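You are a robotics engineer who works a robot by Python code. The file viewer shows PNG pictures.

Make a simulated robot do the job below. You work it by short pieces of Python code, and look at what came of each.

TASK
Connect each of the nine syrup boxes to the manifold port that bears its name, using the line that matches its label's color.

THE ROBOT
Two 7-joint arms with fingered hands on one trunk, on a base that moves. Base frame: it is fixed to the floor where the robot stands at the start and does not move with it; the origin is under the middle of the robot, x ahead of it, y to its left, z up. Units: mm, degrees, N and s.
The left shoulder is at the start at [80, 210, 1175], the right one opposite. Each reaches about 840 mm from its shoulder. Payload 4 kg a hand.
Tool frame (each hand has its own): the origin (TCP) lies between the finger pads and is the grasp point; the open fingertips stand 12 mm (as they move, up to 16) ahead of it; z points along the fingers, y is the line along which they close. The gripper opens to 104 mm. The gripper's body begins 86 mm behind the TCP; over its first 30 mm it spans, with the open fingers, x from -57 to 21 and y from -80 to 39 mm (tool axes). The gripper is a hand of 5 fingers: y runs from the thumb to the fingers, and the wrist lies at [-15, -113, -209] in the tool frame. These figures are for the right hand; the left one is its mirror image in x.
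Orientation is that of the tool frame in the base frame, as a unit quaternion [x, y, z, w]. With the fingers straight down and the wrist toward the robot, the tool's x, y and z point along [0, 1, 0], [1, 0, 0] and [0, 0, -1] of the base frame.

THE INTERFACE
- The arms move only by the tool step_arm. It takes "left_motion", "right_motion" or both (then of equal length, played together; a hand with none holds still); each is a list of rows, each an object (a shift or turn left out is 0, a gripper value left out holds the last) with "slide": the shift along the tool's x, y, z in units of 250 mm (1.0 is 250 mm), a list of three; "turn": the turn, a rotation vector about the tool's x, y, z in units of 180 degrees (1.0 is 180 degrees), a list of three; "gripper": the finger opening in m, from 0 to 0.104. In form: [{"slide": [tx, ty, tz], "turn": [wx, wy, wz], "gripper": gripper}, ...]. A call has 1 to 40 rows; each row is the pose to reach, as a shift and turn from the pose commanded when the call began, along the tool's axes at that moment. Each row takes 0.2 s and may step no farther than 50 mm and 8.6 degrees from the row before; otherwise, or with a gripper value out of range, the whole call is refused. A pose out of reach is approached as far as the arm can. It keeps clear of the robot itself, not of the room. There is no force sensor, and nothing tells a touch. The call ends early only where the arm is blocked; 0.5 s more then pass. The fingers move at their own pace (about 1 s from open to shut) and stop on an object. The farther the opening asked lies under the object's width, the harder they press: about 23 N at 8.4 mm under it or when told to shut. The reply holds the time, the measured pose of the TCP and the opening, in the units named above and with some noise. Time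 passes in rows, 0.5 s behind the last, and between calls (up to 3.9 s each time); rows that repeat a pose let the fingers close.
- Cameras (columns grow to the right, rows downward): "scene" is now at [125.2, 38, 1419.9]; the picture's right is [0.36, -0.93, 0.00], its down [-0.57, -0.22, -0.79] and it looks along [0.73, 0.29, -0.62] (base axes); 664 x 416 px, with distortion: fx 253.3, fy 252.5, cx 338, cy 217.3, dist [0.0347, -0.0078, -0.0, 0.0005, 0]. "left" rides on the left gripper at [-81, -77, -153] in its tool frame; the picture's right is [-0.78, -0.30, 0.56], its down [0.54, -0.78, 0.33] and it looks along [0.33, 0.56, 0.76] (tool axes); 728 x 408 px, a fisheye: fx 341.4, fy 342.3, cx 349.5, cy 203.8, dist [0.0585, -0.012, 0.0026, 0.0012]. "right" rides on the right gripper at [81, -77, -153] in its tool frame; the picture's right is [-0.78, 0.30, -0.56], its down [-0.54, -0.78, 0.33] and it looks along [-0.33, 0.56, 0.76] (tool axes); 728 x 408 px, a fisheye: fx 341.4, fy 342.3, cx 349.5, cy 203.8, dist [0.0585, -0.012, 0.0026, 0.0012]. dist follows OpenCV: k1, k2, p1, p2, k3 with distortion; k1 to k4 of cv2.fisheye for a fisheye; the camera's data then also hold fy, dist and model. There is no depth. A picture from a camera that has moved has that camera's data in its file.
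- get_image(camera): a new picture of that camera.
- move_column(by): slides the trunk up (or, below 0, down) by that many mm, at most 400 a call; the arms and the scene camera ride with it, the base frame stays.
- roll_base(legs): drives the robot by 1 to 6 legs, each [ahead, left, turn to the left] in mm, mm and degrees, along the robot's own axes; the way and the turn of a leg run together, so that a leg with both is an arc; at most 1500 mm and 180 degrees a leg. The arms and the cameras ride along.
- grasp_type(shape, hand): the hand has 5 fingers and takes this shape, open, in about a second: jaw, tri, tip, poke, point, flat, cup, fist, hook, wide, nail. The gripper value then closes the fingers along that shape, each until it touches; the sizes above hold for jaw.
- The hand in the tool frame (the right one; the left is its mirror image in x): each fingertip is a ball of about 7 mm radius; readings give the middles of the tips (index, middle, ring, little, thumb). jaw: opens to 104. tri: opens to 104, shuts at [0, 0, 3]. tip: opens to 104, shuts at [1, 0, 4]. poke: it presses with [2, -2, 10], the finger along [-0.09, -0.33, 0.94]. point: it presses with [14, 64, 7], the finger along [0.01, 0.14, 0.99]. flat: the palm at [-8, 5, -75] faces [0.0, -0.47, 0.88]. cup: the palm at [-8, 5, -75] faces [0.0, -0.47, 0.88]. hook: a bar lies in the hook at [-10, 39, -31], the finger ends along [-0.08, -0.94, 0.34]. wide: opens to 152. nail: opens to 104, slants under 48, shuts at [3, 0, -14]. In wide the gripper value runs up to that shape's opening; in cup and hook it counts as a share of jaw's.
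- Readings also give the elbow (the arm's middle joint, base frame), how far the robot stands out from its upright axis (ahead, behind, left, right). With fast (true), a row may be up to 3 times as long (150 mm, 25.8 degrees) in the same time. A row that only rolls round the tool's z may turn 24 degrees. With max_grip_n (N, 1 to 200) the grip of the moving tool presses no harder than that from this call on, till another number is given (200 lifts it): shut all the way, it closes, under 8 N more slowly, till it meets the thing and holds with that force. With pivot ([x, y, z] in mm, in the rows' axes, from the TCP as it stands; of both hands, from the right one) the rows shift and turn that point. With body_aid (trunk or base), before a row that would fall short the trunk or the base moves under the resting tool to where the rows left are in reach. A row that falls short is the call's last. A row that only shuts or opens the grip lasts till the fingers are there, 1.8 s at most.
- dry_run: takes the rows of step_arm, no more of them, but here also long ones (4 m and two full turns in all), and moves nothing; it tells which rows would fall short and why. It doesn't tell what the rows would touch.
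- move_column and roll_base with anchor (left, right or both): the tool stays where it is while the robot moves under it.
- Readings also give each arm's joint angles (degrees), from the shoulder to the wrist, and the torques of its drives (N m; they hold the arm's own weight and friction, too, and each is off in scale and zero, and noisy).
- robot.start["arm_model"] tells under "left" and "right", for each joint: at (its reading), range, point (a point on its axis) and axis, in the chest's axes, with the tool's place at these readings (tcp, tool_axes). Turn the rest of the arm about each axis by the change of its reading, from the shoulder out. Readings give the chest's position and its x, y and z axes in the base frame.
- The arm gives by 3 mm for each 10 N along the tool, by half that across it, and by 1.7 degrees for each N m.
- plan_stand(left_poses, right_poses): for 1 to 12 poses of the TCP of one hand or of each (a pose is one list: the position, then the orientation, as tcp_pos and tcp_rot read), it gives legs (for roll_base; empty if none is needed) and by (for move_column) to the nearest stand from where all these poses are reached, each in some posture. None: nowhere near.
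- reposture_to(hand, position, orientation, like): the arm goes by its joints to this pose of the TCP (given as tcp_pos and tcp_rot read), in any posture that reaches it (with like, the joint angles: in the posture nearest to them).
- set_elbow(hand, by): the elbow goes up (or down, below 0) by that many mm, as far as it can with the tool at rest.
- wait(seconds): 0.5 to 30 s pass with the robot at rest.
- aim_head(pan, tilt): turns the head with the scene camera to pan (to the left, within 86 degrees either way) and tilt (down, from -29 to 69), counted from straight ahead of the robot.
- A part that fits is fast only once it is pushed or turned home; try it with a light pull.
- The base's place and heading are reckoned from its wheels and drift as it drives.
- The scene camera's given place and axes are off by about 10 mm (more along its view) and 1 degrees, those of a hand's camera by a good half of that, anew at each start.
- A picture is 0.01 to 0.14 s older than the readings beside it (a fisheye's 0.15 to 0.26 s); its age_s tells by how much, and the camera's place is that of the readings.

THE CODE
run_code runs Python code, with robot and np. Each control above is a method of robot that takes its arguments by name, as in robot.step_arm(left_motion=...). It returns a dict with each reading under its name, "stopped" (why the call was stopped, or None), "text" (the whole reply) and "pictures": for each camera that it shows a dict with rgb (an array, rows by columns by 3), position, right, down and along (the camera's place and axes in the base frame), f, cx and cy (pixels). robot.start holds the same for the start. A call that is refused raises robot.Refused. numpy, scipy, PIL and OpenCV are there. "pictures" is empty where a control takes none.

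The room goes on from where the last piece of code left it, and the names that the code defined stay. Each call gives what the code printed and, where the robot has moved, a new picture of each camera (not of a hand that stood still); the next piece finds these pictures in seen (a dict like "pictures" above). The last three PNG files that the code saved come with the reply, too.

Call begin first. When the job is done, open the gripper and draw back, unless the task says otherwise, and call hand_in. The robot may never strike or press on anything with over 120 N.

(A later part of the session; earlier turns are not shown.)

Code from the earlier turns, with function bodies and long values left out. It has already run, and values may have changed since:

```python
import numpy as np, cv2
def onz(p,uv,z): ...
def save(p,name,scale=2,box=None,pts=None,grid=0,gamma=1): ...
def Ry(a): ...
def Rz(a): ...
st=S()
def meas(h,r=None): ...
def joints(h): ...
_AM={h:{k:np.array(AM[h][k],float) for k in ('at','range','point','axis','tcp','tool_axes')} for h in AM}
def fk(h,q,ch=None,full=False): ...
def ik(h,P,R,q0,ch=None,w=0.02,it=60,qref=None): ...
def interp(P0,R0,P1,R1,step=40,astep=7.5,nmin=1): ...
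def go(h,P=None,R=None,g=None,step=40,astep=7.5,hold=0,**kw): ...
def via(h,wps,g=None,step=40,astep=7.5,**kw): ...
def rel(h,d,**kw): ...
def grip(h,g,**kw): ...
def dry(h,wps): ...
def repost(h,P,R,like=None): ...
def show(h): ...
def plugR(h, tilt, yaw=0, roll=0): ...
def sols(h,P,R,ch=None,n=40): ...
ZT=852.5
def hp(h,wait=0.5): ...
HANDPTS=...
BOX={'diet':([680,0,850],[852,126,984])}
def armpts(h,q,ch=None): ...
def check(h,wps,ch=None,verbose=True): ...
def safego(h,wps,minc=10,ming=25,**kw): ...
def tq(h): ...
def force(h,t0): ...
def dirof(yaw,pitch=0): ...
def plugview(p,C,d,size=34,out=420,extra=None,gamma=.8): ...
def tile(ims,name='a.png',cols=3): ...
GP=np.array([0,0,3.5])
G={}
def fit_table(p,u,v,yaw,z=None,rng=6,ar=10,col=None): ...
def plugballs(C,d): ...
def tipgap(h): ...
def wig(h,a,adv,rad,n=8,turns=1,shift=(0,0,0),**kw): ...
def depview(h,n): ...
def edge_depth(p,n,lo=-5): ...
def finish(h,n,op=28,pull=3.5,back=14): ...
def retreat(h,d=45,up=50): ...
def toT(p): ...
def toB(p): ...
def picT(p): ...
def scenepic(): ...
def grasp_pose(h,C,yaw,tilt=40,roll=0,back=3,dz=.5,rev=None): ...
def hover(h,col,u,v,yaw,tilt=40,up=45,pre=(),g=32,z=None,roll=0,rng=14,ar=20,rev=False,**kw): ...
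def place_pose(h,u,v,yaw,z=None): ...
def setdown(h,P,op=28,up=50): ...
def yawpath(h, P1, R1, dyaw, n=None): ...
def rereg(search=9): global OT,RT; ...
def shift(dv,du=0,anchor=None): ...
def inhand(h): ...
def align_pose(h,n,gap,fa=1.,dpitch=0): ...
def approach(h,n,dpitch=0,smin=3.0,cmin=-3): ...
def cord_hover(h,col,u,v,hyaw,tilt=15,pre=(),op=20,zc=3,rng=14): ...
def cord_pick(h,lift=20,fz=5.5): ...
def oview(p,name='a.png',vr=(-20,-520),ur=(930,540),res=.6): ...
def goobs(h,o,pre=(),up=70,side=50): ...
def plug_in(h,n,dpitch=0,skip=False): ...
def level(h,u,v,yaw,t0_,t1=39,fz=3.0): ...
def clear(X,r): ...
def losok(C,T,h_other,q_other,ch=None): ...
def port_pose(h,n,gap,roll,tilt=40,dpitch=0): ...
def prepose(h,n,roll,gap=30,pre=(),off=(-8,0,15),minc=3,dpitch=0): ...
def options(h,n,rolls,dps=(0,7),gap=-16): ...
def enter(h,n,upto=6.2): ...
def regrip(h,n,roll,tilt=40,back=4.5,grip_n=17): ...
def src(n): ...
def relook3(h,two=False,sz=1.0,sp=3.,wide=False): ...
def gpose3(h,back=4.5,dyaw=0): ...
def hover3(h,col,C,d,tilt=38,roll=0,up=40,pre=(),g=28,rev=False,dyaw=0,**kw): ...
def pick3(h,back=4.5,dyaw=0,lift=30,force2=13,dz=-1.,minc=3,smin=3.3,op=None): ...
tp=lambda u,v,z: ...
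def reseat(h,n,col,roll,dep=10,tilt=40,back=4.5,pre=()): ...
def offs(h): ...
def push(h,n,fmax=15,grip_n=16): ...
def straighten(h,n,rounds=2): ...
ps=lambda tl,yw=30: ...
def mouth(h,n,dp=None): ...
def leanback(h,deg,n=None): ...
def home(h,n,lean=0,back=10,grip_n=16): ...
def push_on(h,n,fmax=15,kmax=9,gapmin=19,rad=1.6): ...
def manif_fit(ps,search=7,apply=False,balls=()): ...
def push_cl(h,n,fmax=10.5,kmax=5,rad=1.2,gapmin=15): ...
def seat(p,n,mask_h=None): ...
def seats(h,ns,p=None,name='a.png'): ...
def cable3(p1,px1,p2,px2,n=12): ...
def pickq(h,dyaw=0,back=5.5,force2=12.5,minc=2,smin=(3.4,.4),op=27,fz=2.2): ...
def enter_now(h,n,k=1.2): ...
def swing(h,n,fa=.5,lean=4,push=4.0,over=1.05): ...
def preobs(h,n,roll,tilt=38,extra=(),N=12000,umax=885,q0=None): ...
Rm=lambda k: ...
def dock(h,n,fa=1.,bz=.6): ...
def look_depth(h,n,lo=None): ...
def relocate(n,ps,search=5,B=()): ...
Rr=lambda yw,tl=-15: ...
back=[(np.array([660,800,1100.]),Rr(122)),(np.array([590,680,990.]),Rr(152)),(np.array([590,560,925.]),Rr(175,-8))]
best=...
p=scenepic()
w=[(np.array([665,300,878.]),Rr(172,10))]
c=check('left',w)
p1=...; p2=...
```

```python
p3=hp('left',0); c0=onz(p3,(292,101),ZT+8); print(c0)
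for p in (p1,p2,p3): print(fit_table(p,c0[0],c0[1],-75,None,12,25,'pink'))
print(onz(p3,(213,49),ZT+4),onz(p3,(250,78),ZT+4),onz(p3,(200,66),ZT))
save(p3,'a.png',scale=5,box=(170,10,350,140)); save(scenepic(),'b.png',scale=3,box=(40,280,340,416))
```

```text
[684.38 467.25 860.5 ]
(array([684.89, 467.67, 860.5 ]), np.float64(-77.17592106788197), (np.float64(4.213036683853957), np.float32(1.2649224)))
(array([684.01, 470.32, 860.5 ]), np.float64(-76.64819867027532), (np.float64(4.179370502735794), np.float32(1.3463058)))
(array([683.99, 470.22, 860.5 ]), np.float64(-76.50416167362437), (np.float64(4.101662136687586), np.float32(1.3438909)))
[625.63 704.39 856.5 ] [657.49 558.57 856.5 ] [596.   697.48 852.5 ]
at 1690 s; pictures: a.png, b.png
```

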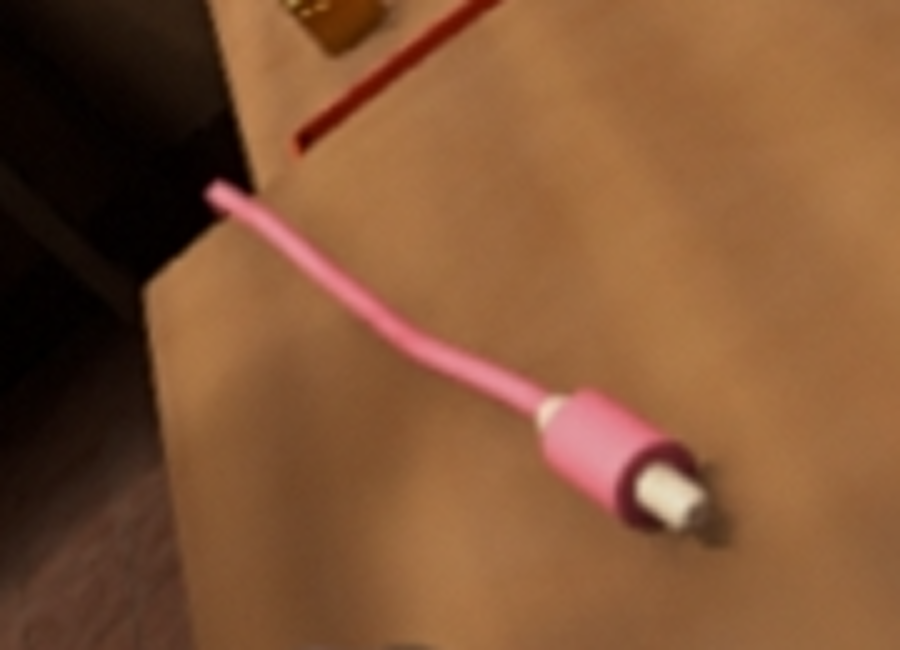

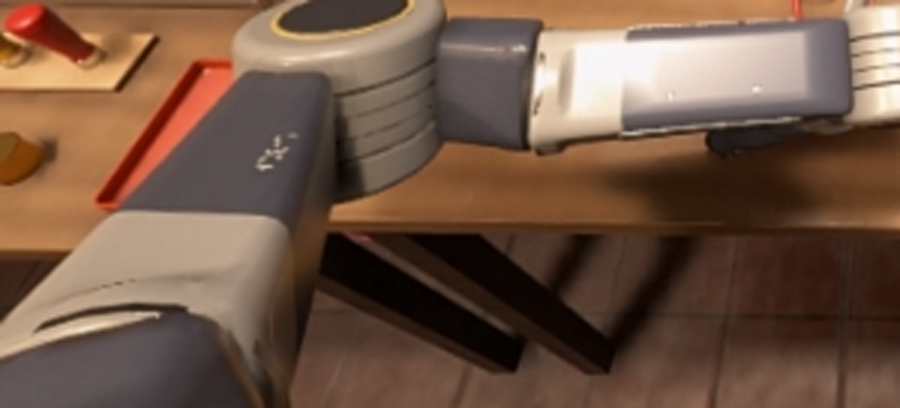

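```python
P,R=st.cmd['left']
print(safego('left',[(P+[0,20,60],R),(np.array([690,500,1000.]),plugR('left',30,-50,0))],minc=0))
shift(-160); rereg(5)
im=hover('left','pink',684,470,-77,tilt=38,up=45,g=27,rng=14,ar=10); tile([im])
out=preobs('left','mCRAN',-24,q0=np.array([22,49,-54,63,31,-66,134.]))
```

```text
left clear (22, 'table', 0) gap 254 ikerr 0.3 marg 1 q [  83.   98. -127.  123.   13.  -37.  138.] OK
True
rereg [14, 9, 4] [-0.14 -4.06  0.26] res 0.13
chest [ 253.48   38.55 1292.  ]
rereg [14, 9, 4] [-0.02  0.01 -0.02] res 0.13
left clear (45, 'table', 5) gap 534 ikerr 0.1 marg 12 q [  93.   84. -135.   74.    1.   33.  118.] OK
plug [688.   471.33 860.5 ] -76.6 score [4.47 1.35] tool-cmd [ 5.86 -2.34  0.88] [ 3.87 -4.63  1.44]
20 [  2.  51. -63.  50.  11. -72. 155.] 0.1 (12.037494429699798, 'diet', 4)
-16 [ -4.  57. -60.  36.  14. -65. 152.] 0.1 (19.521337935675206, 'manif', 0)
467 P [859. -67. 932.] cam [ 851. -205. 1050.] q [ 43.  45. -72.  62.  87. -49.  84.] 34 table 89
471 P [870. -57. 960.] cam [ 880. -207. 1062.] q [ 36.  49. -66.  53.  99. -57.  75.] 34 icedR 73
484 P [ 802. -112.  930.] cam [ 829. -262. 1030.] q [ 50.  44. -69.  57.  99. -68.  66.] 28 table 135
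at 1698 s; pictures: scene, right, left, a.png
```

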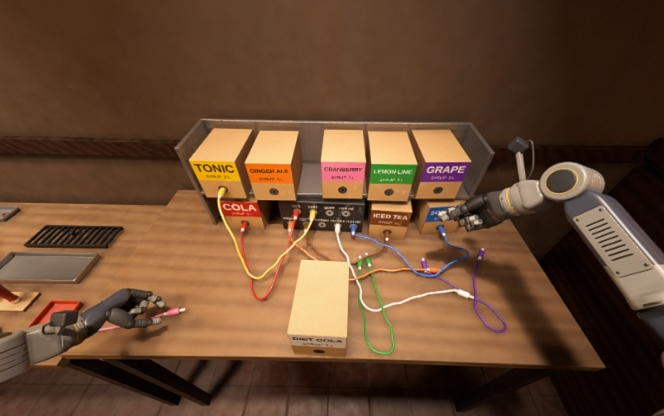

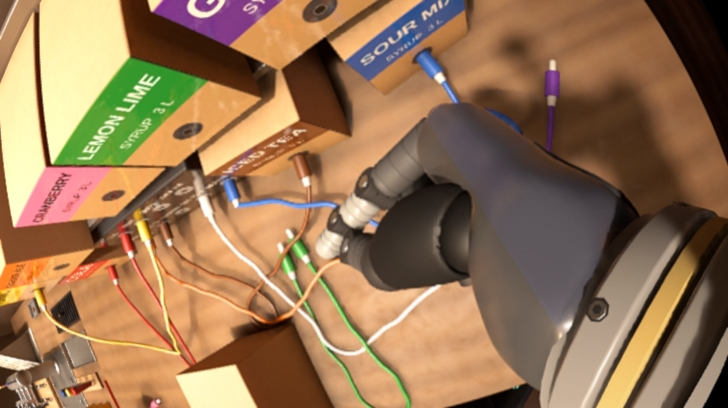

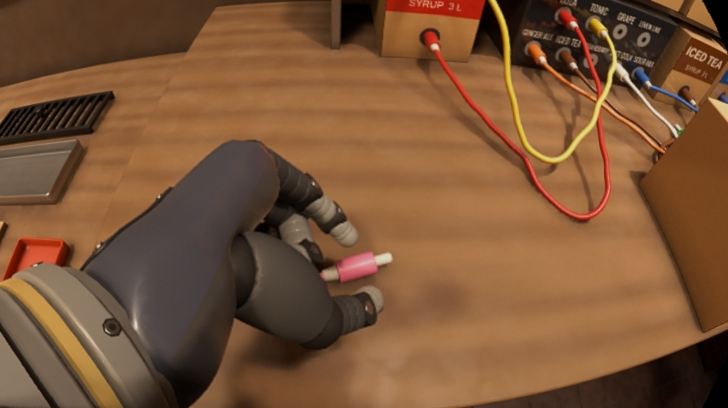

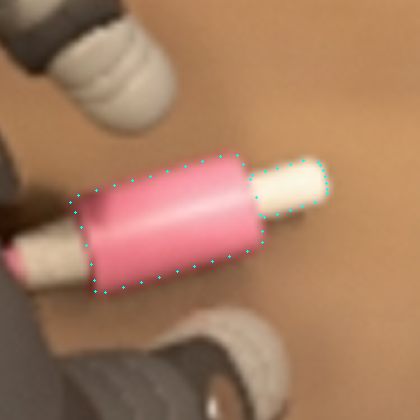

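```python
for n in ['hover','pickq','port_pose','safego','goobs','preobs']:
    print(src(n)); print('-----')
```

```text
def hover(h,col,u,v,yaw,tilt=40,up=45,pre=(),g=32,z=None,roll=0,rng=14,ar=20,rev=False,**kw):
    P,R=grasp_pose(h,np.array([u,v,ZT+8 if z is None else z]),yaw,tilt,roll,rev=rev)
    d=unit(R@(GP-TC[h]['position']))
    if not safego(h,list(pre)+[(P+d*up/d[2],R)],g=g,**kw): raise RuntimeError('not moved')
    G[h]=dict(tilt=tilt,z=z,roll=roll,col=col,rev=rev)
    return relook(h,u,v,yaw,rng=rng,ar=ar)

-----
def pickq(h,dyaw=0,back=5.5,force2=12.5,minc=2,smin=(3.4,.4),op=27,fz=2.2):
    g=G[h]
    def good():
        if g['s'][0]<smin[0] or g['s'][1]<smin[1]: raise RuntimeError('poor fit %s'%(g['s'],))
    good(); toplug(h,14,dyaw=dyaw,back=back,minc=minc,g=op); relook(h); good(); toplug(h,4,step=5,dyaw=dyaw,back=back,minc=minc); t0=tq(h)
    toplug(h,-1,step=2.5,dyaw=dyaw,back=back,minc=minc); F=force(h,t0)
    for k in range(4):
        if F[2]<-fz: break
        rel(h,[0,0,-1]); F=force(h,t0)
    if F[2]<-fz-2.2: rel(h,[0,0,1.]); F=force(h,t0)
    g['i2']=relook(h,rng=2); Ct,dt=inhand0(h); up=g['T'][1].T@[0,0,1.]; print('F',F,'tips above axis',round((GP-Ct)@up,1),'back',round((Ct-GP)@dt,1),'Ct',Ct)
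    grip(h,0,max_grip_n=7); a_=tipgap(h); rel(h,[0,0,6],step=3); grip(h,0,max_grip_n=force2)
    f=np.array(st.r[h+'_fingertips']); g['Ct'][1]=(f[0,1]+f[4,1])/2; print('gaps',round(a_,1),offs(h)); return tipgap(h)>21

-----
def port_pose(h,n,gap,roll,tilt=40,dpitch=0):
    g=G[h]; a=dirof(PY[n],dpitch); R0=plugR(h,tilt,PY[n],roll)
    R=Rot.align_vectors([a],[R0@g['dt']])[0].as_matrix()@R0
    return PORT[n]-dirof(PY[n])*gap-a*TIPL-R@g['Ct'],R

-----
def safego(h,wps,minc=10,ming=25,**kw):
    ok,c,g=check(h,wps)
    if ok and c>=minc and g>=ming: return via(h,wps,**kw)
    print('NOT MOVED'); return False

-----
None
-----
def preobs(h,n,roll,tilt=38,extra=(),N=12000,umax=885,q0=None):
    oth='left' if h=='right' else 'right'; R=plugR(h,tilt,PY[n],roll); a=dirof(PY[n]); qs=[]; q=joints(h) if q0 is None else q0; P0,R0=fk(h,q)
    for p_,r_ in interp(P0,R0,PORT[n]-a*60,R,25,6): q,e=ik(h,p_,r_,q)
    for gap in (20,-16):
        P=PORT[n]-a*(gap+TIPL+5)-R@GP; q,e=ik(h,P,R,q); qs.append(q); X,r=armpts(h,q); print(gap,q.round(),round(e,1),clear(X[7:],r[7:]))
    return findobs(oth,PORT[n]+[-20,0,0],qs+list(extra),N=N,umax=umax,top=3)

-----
at 1698 s; pictures: none, as the robot has not moved
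```

```python
for n in ['go','via','check','measure','dock','home']:
    print(src(n)); print('-----')
```

```text
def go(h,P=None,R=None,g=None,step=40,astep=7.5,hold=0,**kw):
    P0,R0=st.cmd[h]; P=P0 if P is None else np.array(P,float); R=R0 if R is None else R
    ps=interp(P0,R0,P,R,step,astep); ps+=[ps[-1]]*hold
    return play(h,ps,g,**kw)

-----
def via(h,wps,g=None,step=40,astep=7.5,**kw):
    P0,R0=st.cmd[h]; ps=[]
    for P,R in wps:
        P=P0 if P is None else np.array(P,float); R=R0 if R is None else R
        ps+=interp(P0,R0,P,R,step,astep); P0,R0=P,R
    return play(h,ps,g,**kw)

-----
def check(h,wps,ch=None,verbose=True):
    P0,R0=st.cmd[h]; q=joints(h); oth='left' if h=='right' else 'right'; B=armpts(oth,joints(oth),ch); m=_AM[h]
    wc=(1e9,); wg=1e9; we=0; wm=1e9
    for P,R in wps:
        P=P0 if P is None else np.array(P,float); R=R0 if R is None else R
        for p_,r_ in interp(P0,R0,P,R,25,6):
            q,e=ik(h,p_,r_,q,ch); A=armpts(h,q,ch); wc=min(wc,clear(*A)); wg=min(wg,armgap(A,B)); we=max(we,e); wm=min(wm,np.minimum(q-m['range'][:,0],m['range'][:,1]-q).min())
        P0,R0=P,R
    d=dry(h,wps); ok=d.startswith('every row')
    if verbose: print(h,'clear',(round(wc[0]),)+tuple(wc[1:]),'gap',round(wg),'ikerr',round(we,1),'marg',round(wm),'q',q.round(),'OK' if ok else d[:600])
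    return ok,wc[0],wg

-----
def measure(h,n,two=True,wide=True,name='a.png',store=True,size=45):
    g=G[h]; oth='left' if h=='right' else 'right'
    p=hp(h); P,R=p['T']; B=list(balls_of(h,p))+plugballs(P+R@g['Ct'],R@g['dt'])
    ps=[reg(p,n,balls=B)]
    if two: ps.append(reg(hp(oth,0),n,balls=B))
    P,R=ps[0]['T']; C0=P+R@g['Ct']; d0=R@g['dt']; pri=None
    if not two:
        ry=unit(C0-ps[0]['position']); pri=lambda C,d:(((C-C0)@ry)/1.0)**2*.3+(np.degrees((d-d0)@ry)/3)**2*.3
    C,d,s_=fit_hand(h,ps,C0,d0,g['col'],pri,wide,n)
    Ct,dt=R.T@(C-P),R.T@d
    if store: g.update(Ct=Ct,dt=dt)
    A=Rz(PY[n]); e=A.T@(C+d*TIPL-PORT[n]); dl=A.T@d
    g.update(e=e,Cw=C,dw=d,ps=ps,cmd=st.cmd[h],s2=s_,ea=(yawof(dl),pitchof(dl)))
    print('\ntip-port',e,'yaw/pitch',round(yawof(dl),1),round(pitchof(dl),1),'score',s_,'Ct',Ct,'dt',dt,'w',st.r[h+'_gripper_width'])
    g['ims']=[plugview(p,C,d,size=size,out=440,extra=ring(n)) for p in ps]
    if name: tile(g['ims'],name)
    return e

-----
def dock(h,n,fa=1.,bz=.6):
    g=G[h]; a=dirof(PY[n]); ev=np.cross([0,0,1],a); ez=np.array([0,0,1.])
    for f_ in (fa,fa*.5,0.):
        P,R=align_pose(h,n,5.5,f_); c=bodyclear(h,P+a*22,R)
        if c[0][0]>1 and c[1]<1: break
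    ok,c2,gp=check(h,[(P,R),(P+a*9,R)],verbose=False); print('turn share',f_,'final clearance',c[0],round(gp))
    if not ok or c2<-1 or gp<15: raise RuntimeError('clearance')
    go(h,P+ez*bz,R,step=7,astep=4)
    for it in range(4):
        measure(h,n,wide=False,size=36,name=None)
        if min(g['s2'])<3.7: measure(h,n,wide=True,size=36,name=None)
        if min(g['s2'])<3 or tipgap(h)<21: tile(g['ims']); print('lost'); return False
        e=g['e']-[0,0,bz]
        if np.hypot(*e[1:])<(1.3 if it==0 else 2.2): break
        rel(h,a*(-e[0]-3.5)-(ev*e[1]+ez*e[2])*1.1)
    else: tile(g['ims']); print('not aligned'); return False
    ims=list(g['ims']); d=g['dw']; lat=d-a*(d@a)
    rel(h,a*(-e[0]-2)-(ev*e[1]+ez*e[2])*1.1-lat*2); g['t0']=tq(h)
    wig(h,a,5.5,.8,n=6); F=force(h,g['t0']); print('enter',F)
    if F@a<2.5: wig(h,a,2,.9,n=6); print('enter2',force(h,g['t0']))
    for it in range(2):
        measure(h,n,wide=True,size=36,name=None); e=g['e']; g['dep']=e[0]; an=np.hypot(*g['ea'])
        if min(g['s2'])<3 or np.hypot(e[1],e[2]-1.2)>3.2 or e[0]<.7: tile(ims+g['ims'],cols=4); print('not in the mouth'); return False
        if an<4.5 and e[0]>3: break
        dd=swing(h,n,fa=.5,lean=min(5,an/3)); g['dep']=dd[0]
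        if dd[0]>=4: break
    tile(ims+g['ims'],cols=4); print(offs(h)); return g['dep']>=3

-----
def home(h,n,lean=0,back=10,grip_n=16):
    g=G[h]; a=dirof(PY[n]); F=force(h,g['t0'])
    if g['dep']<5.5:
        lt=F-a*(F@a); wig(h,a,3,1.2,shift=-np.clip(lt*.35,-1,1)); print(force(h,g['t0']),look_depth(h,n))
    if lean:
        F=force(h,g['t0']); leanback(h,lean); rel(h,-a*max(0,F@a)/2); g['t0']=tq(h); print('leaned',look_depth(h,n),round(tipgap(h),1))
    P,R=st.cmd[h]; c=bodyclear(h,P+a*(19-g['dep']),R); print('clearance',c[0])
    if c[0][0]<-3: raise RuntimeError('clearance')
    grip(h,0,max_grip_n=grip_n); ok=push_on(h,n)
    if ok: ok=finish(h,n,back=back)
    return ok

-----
at 1698 s; pictures: none, as the robot has not moved
```

```python
import inspect
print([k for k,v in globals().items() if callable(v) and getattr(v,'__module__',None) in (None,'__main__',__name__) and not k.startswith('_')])
for n in ['push_on','finish','toplug','relook','grasp_pose','plugR','prepose','retreat','oview','scenepic']:
    print(src(n)); print('-----')
```

```text
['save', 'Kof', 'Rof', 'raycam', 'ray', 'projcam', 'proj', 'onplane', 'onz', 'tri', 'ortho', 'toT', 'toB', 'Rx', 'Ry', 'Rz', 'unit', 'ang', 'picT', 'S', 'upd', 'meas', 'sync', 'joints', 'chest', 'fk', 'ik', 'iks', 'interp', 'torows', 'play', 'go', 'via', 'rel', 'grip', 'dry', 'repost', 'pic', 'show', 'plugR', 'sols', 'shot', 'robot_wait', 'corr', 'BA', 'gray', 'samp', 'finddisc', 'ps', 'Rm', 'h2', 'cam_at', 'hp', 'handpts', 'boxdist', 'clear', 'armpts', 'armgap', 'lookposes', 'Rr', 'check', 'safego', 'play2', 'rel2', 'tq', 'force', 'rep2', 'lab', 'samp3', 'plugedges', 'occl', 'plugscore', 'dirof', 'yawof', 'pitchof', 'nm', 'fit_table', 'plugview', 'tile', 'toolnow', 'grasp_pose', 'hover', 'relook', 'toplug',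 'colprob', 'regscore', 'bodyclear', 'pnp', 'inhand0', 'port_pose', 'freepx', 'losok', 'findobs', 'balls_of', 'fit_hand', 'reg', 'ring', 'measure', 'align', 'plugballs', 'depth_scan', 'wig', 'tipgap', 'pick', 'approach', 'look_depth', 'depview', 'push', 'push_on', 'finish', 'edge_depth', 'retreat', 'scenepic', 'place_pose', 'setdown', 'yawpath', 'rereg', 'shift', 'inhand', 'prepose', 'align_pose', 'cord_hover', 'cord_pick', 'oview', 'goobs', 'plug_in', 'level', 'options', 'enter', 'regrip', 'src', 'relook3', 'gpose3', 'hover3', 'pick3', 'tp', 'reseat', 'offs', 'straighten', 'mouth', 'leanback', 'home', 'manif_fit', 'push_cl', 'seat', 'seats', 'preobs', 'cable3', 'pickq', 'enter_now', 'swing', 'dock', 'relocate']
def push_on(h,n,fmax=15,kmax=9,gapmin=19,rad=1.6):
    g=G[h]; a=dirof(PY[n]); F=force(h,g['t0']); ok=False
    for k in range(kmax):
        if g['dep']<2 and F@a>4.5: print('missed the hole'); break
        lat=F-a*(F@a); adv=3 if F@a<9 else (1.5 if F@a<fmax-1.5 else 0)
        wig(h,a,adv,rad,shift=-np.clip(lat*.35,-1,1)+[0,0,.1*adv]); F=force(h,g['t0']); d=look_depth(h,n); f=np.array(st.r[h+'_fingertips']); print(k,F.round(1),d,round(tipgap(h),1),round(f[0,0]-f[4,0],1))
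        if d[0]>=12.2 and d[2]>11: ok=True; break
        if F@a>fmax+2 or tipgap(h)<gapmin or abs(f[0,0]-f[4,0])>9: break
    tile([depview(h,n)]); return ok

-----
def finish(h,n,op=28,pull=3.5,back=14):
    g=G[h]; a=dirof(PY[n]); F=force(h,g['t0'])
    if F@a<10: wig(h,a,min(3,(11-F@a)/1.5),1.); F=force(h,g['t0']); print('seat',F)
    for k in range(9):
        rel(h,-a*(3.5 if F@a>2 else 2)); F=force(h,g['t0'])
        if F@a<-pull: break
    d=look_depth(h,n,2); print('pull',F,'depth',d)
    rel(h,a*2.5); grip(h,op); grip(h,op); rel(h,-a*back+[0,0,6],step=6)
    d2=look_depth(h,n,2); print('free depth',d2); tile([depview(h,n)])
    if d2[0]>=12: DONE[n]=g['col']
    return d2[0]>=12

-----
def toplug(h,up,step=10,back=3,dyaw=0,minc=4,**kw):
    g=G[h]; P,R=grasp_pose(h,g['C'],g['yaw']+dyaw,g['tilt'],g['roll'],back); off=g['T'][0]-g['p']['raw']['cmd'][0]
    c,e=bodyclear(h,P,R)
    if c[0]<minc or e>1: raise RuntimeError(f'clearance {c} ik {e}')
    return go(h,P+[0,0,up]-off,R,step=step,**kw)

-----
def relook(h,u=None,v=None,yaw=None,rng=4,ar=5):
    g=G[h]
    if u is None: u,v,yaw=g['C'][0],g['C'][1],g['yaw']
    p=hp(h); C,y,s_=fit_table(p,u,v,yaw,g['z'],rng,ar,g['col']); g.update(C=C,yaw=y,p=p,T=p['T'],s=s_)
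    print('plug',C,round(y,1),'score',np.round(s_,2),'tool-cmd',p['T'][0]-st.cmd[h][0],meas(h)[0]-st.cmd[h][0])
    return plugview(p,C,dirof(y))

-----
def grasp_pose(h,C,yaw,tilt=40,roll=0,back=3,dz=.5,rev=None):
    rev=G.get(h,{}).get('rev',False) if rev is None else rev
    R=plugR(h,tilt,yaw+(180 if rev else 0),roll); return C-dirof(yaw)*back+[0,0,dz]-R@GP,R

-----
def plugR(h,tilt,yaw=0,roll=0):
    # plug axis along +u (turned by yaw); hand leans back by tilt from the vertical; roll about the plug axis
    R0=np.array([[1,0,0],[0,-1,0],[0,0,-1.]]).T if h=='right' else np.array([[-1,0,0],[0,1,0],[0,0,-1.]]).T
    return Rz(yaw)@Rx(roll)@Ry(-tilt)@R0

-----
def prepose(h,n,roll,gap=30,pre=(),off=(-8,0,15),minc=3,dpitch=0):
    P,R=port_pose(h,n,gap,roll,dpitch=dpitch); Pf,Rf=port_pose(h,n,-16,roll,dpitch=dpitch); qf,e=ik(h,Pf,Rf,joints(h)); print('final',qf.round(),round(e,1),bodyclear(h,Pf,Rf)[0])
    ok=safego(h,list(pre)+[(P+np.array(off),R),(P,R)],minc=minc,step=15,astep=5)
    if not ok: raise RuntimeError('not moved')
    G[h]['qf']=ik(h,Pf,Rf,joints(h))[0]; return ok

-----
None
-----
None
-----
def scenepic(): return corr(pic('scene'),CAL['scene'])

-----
at 1698 s; pictures: none, as the robot has not moved
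```

```python
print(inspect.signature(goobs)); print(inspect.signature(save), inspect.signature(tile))
p=scenepic(); 
print(G['left'].keys()); print(st.cmd['left'][0], joints('left'), st.cmd['right'][0], joints('right'))
print(out)
from PIL import Image
Image.fromarray(p['rgb']).resize((1328,832),Image.LANCZOS).save('s.png')
pl=hp('left'); Image.fromarray(pl['rgb']).resize((1456,816),Image.LANCZOS).save('l.png')
```

```text
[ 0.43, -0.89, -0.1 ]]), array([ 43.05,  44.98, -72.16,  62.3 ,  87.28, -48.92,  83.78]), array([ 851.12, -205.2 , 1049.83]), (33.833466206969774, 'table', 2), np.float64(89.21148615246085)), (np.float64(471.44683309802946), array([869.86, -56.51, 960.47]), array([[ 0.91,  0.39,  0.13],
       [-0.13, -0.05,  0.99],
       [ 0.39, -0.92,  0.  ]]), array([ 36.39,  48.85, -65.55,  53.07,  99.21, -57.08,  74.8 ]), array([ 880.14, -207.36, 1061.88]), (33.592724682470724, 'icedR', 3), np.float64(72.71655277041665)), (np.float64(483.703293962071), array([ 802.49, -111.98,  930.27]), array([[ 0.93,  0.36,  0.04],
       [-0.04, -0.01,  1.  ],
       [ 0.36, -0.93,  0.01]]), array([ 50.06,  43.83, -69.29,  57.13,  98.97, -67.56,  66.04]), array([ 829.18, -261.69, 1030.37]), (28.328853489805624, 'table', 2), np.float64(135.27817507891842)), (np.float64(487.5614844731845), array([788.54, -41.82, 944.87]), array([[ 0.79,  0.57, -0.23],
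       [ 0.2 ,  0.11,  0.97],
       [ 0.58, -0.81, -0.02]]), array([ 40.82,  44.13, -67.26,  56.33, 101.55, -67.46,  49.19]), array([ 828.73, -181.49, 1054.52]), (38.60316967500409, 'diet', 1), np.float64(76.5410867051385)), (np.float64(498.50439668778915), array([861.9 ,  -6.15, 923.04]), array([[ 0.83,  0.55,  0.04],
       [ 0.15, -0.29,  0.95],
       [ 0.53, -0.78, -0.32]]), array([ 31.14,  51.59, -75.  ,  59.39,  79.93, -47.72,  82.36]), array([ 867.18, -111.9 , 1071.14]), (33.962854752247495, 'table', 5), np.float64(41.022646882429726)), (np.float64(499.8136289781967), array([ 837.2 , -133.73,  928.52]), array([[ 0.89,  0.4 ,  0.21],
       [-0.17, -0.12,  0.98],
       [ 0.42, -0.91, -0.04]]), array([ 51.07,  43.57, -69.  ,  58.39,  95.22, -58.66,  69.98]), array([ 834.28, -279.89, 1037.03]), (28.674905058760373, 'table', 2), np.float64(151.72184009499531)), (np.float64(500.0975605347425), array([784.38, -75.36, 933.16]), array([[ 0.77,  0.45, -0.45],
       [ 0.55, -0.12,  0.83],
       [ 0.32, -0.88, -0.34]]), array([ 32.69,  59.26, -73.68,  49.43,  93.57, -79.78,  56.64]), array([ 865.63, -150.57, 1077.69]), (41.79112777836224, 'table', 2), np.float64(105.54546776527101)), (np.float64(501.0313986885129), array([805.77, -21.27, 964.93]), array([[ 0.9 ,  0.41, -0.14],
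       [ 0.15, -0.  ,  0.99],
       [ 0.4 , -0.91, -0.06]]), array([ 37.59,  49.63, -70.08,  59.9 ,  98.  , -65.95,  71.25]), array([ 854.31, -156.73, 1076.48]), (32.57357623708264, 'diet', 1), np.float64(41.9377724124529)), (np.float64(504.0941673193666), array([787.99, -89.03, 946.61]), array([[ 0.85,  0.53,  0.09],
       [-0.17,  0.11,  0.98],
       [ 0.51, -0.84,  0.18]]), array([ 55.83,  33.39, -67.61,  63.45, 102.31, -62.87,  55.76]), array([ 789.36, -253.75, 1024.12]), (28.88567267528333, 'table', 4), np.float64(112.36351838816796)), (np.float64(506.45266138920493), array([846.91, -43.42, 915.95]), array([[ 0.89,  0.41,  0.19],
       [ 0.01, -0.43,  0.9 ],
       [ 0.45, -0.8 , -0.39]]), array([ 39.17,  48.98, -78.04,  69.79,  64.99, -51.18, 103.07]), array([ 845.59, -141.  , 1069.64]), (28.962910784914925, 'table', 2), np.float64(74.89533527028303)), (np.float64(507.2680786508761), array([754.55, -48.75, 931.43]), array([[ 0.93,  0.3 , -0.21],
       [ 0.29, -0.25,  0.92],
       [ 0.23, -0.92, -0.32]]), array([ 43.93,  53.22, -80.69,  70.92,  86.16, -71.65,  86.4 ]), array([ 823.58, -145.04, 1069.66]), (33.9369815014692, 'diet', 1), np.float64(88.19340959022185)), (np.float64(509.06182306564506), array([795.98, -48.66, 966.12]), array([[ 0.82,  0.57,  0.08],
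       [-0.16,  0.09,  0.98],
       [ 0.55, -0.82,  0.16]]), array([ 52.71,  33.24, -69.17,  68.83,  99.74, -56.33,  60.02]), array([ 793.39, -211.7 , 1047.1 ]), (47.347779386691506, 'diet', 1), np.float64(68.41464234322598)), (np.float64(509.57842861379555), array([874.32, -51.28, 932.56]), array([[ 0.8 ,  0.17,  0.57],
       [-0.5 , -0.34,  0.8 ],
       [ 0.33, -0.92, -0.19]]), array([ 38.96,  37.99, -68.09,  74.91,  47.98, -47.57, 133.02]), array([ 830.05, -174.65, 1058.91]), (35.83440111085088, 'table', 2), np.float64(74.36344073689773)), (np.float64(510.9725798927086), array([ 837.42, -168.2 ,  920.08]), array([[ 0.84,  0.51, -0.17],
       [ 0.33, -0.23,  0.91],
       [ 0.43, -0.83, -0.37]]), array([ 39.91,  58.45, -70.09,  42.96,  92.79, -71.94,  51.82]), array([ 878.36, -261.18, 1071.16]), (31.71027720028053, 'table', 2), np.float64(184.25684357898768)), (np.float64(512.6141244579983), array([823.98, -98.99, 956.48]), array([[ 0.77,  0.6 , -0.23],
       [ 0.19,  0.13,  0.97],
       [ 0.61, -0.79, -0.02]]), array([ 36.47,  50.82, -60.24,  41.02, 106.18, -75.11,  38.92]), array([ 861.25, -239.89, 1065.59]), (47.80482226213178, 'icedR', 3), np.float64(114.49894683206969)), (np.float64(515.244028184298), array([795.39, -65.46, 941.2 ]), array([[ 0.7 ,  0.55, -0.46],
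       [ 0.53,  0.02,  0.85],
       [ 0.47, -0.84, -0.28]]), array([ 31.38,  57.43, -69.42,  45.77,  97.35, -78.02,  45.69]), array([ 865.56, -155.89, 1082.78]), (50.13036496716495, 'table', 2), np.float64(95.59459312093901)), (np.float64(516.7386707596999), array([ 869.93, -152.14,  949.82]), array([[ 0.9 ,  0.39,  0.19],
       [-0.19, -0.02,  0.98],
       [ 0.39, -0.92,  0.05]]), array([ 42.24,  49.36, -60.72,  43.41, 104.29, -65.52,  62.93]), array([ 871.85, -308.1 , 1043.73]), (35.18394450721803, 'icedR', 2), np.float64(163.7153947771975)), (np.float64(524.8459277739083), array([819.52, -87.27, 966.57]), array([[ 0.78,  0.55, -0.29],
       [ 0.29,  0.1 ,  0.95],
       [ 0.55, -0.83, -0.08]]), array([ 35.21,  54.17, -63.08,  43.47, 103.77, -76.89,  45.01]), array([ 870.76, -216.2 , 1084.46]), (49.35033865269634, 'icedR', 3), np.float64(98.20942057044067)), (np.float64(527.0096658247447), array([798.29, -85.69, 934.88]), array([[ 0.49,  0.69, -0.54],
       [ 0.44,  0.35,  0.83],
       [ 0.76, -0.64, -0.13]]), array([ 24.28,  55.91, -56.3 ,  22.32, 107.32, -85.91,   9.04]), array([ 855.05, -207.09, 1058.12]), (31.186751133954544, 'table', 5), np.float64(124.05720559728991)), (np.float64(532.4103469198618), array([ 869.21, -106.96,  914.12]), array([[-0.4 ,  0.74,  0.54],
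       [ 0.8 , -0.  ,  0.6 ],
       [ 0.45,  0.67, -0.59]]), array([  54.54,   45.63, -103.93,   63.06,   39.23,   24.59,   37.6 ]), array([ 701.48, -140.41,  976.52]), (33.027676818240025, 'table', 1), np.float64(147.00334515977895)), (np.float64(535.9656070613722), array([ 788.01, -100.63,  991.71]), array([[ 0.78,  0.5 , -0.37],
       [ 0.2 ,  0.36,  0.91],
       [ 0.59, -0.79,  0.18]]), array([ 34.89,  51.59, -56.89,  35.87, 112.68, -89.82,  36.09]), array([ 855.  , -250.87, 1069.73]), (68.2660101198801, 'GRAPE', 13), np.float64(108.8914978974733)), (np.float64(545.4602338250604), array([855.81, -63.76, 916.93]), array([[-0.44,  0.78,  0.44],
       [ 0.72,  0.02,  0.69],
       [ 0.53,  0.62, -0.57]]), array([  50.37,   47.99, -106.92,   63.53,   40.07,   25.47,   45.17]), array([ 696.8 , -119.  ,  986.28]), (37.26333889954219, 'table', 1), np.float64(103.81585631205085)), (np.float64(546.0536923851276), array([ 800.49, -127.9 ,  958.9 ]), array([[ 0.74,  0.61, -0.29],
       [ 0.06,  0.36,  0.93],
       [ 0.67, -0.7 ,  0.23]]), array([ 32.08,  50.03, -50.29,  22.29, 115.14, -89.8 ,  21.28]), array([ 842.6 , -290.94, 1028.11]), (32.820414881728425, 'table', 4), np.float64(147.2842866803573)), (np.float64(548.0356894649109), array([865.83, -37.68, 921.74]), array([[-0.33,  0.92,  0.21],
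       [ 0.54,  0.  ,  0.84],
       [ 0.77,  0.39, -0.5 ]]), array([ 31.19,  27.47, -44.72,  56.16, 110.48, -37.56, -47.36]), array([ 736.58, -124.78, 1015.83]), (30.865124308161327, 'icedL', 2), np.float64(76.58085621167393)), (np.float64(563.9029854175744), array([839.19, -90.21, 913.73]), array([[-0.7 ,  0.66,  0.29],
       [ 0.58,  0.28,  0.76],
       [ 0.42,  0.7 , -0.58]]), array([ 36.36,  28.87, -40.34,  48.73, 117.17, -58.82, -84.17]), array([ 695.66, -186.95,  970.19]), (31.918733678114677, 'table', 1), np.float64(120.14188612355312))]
at 1698 s; pictures: scene, s.png, l.png
```

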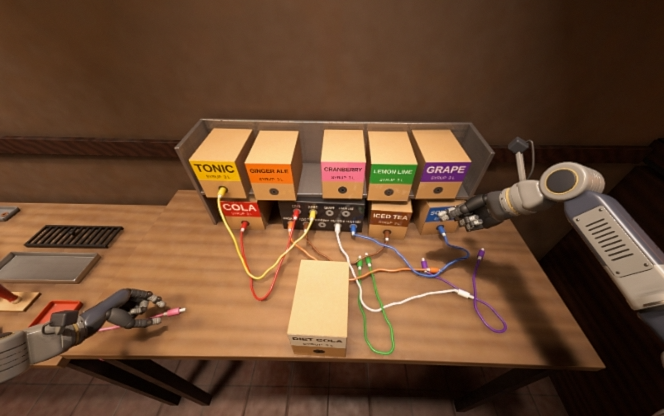

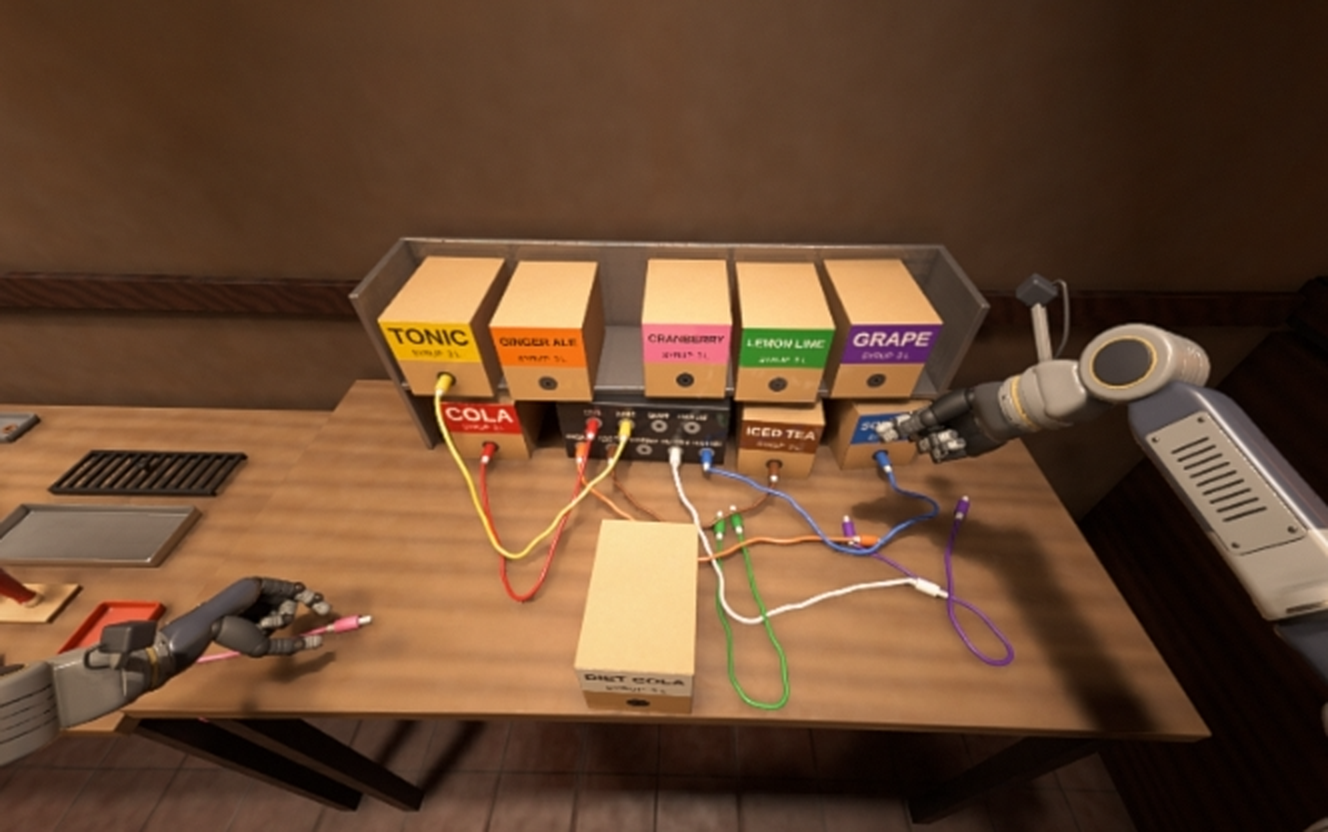

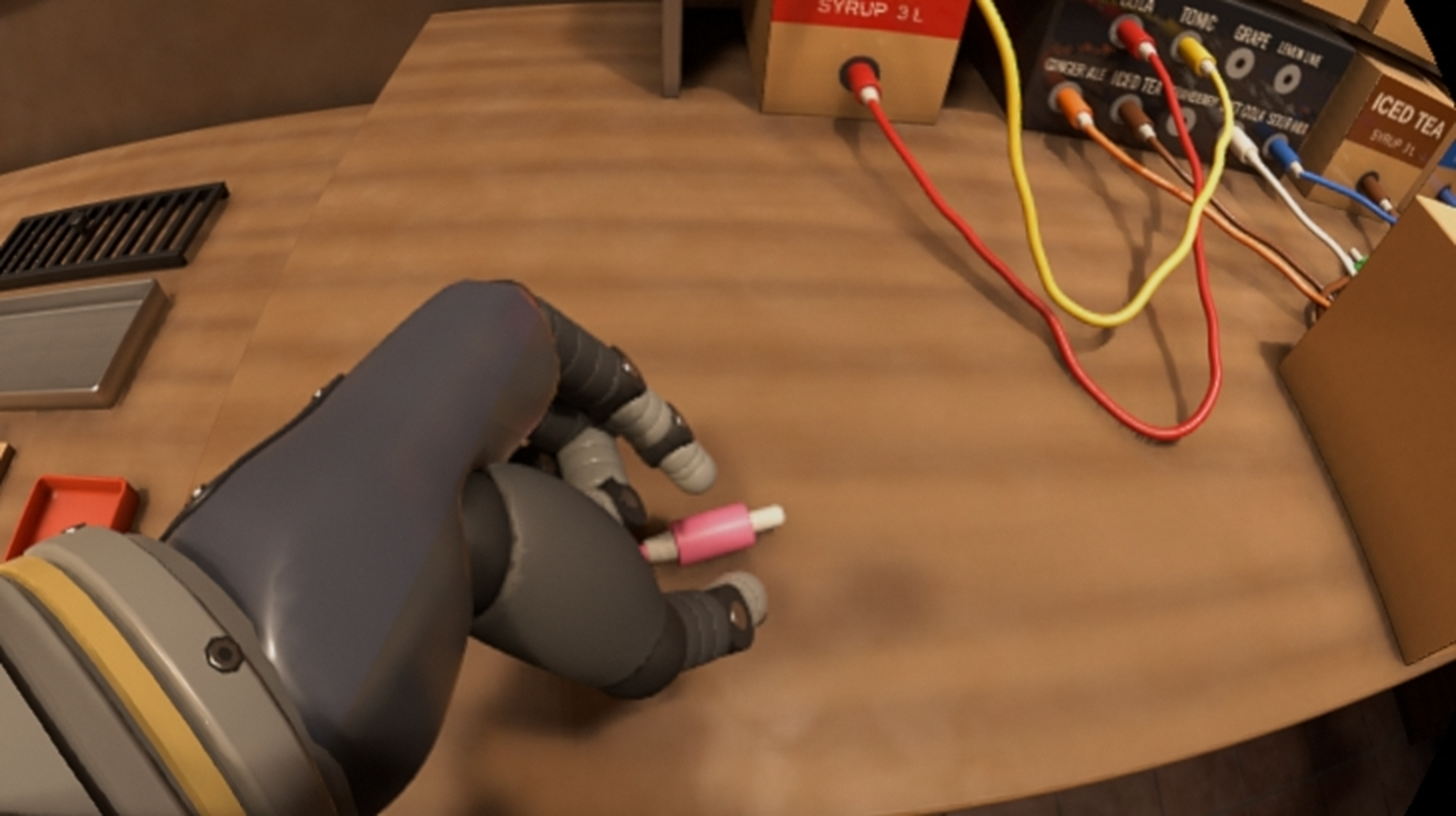

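```python
h='left'; g=G[h]; print(g['C'],g['yaw'],g['tilt'],joints(h).round(),_AM[h]['range'])
Pg,Rg=grasp_pose(h,g['C'],g['yaw'],38,0,7)
def cpose(h,C,yaw,tilt=38,roll=0,pitch=0):
    R=Rz(yaw)@Ry(-pitch)@plugR(h,tilt,0,roll); return np.array(C,float)-R@GP,R
wp=[(Pg,Rg),cpose(h,(690,280,900),-78),cpose(h,(720,190,905),-60),cpose(h,(800,150,915),-45,roll=-10),cpose(h,(880,90,925),-20,roll=-20),cpose(h,(925,85,890),-4.6,roll=-24)]
def simpath(h,wp,q,P0=None,R0=None):
    if P0 is None: P0,R0=fk(h,q)
    for P,R in wp:
        we=0; wc=(1e9,)
        for p_,r_ in interp(P0,R0,P,R,25,6):
            q,e=ik(h,p_,r_,q); we=max(we,e); wc=min(wc,clear(*armpts(h,q)))
        print(P.round(),q.round(),round(we,1),wc); P0,R0=P,R
    return q
simpath(h,wp,joints(h))
print(dry(h,wp)[:500])
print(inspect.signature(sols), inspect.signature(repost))
for s in sols(h,*st.cmd[h])[:8]: print(s)
```

```text
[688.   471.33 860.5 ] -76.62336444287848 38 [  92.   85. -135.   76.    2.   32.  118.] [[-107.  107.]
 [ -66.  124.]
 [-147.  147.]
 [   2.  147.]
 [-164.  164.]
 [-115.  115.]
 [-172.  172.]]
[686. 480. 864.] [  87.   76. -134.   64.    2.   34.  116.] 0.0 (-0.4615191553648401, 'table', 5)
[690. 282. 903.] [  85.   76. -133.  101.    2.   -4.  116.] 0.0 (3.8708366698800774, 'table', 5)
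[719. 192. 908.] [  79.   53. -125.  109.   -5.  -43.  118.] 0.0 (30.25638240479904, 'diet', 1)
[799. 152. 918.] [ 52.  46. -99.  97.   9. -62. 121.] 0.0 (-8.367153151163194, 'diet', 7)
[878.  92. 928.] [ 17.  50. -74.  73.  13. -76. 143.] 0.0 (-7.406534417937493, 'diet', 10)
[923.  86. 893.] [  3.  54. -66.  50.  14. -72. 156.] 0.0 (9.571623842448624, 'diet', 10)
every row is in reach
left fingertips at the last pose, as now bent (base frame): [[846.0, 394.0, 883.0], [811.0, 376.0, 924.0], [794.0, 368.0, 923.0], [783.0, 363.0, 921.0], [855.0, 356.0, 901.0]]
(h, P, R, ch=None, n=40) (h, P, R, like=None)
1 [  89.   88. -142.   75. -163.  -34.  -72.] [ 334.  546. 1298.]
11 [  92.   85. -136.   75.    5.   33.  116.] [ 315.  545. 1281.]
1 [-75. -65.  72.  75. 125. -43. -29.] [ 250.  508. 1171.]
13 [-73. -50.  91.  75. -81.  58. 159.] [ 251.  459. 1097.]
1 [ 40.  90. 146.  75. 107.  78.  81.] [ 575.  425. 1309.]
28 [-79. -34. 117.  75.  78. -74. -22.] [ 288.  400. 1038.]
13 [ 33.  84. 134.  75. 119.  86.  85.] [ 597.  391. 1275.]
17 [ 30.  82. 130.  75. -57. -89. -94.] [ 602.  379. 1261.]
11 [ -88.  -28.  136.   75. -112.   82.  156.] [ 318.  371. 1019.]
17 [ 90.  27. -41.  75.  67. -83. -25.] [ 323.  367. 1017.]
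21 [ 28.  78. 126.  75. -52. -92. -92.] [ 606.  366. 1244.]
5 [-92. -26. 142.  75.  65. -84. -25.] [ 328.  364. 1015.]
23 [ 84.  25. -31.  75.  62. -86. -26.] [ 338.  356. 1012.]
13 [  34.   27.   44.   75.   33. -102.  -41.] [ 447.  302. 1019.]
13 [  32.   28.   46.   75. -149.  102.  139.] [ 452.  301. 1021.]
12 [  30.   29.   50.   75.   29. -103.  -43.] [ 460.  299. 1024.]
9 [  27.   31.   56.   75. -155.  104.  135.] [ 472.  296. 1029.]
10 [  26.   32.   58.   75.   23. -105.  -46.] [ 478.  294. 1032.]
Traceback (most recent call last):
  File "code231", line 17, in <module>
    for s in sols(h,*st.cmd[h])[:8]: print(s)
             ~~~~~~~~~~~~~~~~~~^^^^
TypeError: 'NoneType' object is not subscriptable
at 1698 s; pictures: scene
```

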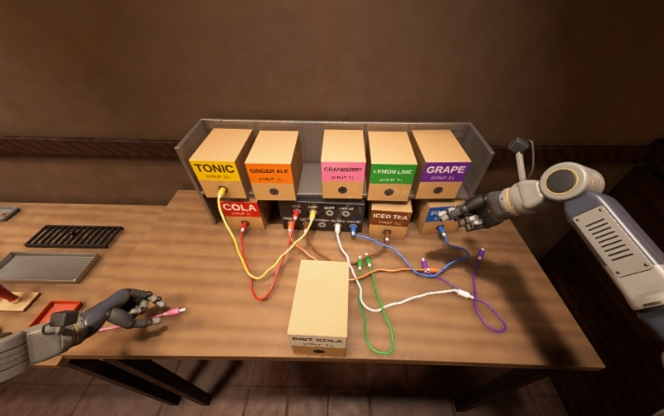

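```python
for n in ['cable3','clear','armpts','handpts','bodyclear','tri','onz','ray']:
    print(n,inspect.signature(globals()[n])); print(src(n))
print(BOX)
```

```text
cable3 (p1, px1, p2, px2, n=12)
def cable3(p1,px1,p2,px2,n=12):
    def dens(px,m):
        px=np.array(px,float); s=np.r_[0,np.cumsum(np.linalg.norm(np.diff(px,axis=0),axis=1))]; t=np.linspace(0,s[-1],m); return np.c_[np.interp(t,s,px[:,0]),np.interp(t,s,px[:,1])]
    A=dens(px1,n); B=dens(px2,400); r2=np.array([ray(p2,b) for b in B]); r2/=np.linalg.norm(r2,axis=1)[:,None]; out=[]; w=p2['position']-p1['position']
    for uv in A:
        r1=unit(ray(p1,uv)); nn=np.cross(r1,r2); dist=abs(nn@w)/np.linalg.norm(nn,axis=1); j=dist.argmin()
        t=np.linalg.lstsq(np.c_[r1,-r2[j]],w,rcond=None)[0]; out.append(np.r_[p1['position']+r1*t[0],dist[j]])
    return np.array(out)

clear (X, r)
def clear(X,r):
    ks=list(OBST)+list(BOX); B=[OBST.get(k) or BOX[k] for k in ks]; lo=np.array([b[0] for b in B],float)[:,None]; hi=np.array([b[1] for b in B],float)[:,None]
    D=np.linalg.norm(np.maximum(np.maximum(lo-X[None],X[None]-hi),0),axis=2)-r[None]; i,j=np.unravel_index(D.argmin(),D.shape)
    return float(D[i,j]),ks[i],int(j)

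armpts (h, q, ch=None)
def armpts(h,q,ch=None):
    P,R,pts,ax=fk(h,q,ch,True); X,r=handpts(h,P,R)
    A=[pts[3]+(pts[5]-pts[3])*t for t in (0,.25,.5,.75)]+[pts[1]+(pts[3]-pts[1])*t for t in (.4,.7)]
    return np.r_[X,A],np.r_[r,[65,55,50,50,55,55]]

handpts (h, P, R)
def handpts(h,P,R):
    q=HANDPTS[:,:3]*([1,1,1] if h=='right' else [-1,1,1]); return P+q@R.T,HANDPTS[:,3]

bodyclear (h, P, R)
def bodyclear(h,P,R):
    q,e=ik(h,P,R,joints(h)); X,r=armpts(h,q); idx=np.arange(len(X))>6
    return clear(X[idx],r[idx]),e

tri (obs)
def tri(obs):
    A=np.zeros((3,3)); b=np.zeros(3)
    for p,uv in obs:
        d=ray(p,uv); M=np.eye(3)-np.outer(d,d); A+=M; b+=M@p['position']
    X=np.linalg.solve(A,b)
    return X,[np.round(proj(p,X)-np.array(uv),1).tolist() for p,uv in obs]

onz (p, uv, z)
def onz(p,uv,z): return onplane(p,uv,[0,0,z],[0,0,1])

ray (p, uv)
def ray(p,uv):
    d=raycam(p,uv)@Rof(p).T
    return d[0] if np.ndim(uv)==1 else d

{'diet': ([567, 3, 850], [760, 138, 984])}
at 1698 s; pictures: none, as the robot has not moved
```

```python
p=scenepic(); pl=hp('left')
ys=np.array([(440,395),(441,430),(460,475),(482,520),(497,550),(517,557),(540,535),(570,505),(605,475),(622,450),(625,432)])/2
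yl=np.array([(985,0),(1010,70),(1015,170),(1035,245),(1058,298),(1103,322),(1140,298),(1185,245),(1215,180),(1228,120),(1213,72)])/2
rs=np.array([(486,462),(484,510),(497,545),(505,580),(520,599),(540,585),(558,540),(578,490),(586,445)])/2
rl=np.array([(872,100),(935,200),(1045,308),(1090,385),(1165,436),(1212,400),(1208,300),(1195,160),(1150,55)])/2
Y=cable3(pl,yl[2:],p,ys,14); Rd=cable3(pl,rl,p,rs,16); print(Y.round()); print(Rd.round()); print(HANDPTS)
```

```text
[[1081.  138.  754.    0.]
 [ 816.  313.  909.    0.]
 [ 922.  211.  799.    0.]
 [ 795.  298.  884.    0.]
 [ 782.  289.  877.    0.]
 [ 777.  268.  871.    0.]
 [ 783.  249.  879.    0.]
 [ 790.  234.  891.    0.]
 [ 799.  218.  903.    0.]
 [ 756.  275.  957.    0.]
 [ 839.  176.  921.    0.]
 [ 760.  279.  987.    0.]
 [ 765.  282.  999.    0.]
 [ 773.  288. 1009.    0.]]
[[953. 347. 885.   4.]
 [910. 338. 877.   0.]
 [870. 331. 871.   0.]
 [838. 318. 869.   0.]
 [910. 221. 772.   0.]
 [784. 291. 863.   1.]
 [758. 281. 855.   0.]
 [735. 266. 855.   0.]
 [716. 250. 862.   0.]
 [731. 221. 871.   0.]
 [760. 211. 881.   0.]
 [790. 200. 892.   0.]
 [823. 189. 905.   0.]
 [770. 277. 972.   0.]
 [898. 172. 931.   0.]
 [812. 285. 995.   0.]]
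[[   0.   28.    4.    8.]
 [   0.  -28.    3.    8.]
 [   0.   40.  -25.   12.]
 [   8.   30.  -70.   16.]
 [ -42.   18.  -72.   16.]
 [ -44.   15.  -36.   13.]
 [ -12.   15.  -26.   13.]
 [   0.  -40.  -35.   13.]
 [   5.  -35.  -75.   22.]
 [ -15.  -10.  -95.   40.]
 [ -15.  -45. -125.   45.]
 [ -15.  -75. -160.   50.]
 [ -15. -113. -209.   60.]
 [  84.  -86. -164.   24.]
 [  40.  -90. -180.   25.]]
at 1699 s; pictures: scene
```

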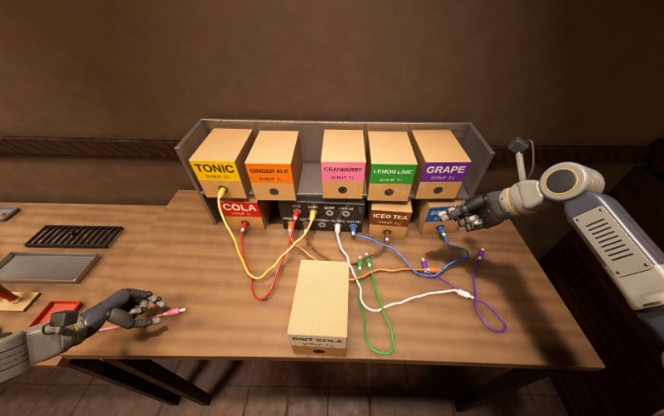

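```python
def dens3(X,step=8):
    X=np.array(X,float); s=np.r_[0,np.cumsum(np.linalg.norm(np.diff(X,axis=0),axis=1))]; t=np.arange(0,s[-1],step); return np.c_[[np.interp(t,s,X[:,k]) for k in range(3)]].T
CAB=dict(yellow=dens3([(935,352,1035),(880,345,1000),(840,330,950),(816,313,909),(782,289,877),(777,268,871),(790,234,891),(799,218,903),(839,176,921),(890,135,938),(925,112,944),(965,108,944)]),
 red=dens3([(953,347,885),(870,331,871),(784,291,863),(735,266,856),(716,250,860),(731,221,871),(790,200,892),(823,189,905),(898,172,931),(940,165,944)]))
def cabclear(h,q,names=None):
    X,r=armpts(h,q); X=X.copy(); P,R=fk(h,q); X[0]=P+R@[0,14,4]; X[1]=P+R@[0,-14,3]
    o=(1e9,)
    for k,C in CAB.items():
        if names and k not in names: continue
        D=np.linalg.norm(X[:,None]-C[None],axis=2)-r[:,None]-3; i,j=np.unravel_index(D.argmin(),D.shape); o=min(o,(round(float(D[i,j]),1),k,int(i)))
    return o
def simpath(h,wp,q,P0=None,R0=None):
    if P0 is None: P0,R0=fk(h,q)
    for P,R in wp:
        we=0; wc=(1e9,); cc=(1e9,)
        for p_,r_ in interp(P0,R0,P,R,15,4):
            q,e=ik(h,p_,r_,q); we=max(we,e); wc=min(wc,clear(*armpts(h,q))); cc=min(cc,cabclear(h,q))
        print(P.round(),q.round(),round(we,1),(round(wc[0]),)+wc[1:],cc); P0,R0=P,R
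    return q
wp=[(Pg,Rg),cpose(h,(686,440,880),-80),cpose(h,(680,280,905),-80,roll=-10),cpose(h,(705,190,925),-70,roll=-20),cpose(h,(780,165,945),-50,roll=-28),cpose(h,(835,110,945),-40,roll=-30),cpose(h,(880,70,925),-25,roll=-28),cpose(h,(915,80,895),-8,roll=-24),cpose(h,(925,85,885),-4.6,roll=-24),cpose(h,(958,82,884),-4.6,roll=-24)]
simpath(h,wp,joints(h))
```

```text
[686. 480. 864.] [  87.   76. -134.   64.    2.   34.  116.] 0.0 (0, 'table', 5) (196.8, 'red', 0)
[686. 442. 883.] [  87.   80. -135.   73.    1.   30.  117.] 0.0 (6, 'table', 5) (161.8, 'yellow', 0)
[680. 282. 908.] [  74.   88. -138.  100.    8.    2.  129.] 0.0 (21, 'table', 5) (47.1, 'red', 0)
[705. 192. 928.] [  54.   93. -136.  105.   25.  -16.  143.] 0.0 (35, 'diet', 1) (37.3, 'red', 0)
[780. 167. 947.] [  39.   99. -135.   97.   50.  -21.  154.] 0.0 (4, 'diet', 1) (23.1, 'yellow', 2)
[834. 112. 947.] [  26.   96. -131.   86.   60.  -30.  159.] 0.0 (2, 'diet', 7) (3.9, 'yellow', 2)
[879.  72. 927.] [  13.   88. -126.   72.   59.  -44.  171.] 0.3 (13, 'diet', 10) (-2.9, 'yellow', 2)
[913.  81. 898.] [   7.   71. -104.   55.   43.  -64.  171.] 0.3 (12, 'diet', 10) (-14.1, 'yellow', 3)
[923.  86. 888.] [   4.   69. -101.   49.   42.  -64.  171.] 0.3 (13, 'table', 0) (-10.1, 'yellow', 3)
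[956.  83. 887.] [ -2.  69. -99.  36.  46. -59. 164.] 0.0 (-4, 'manif', 0) (-15.5, 'yellow', 9)
at 1699 s; pictures: none, as the robot has not moved
```

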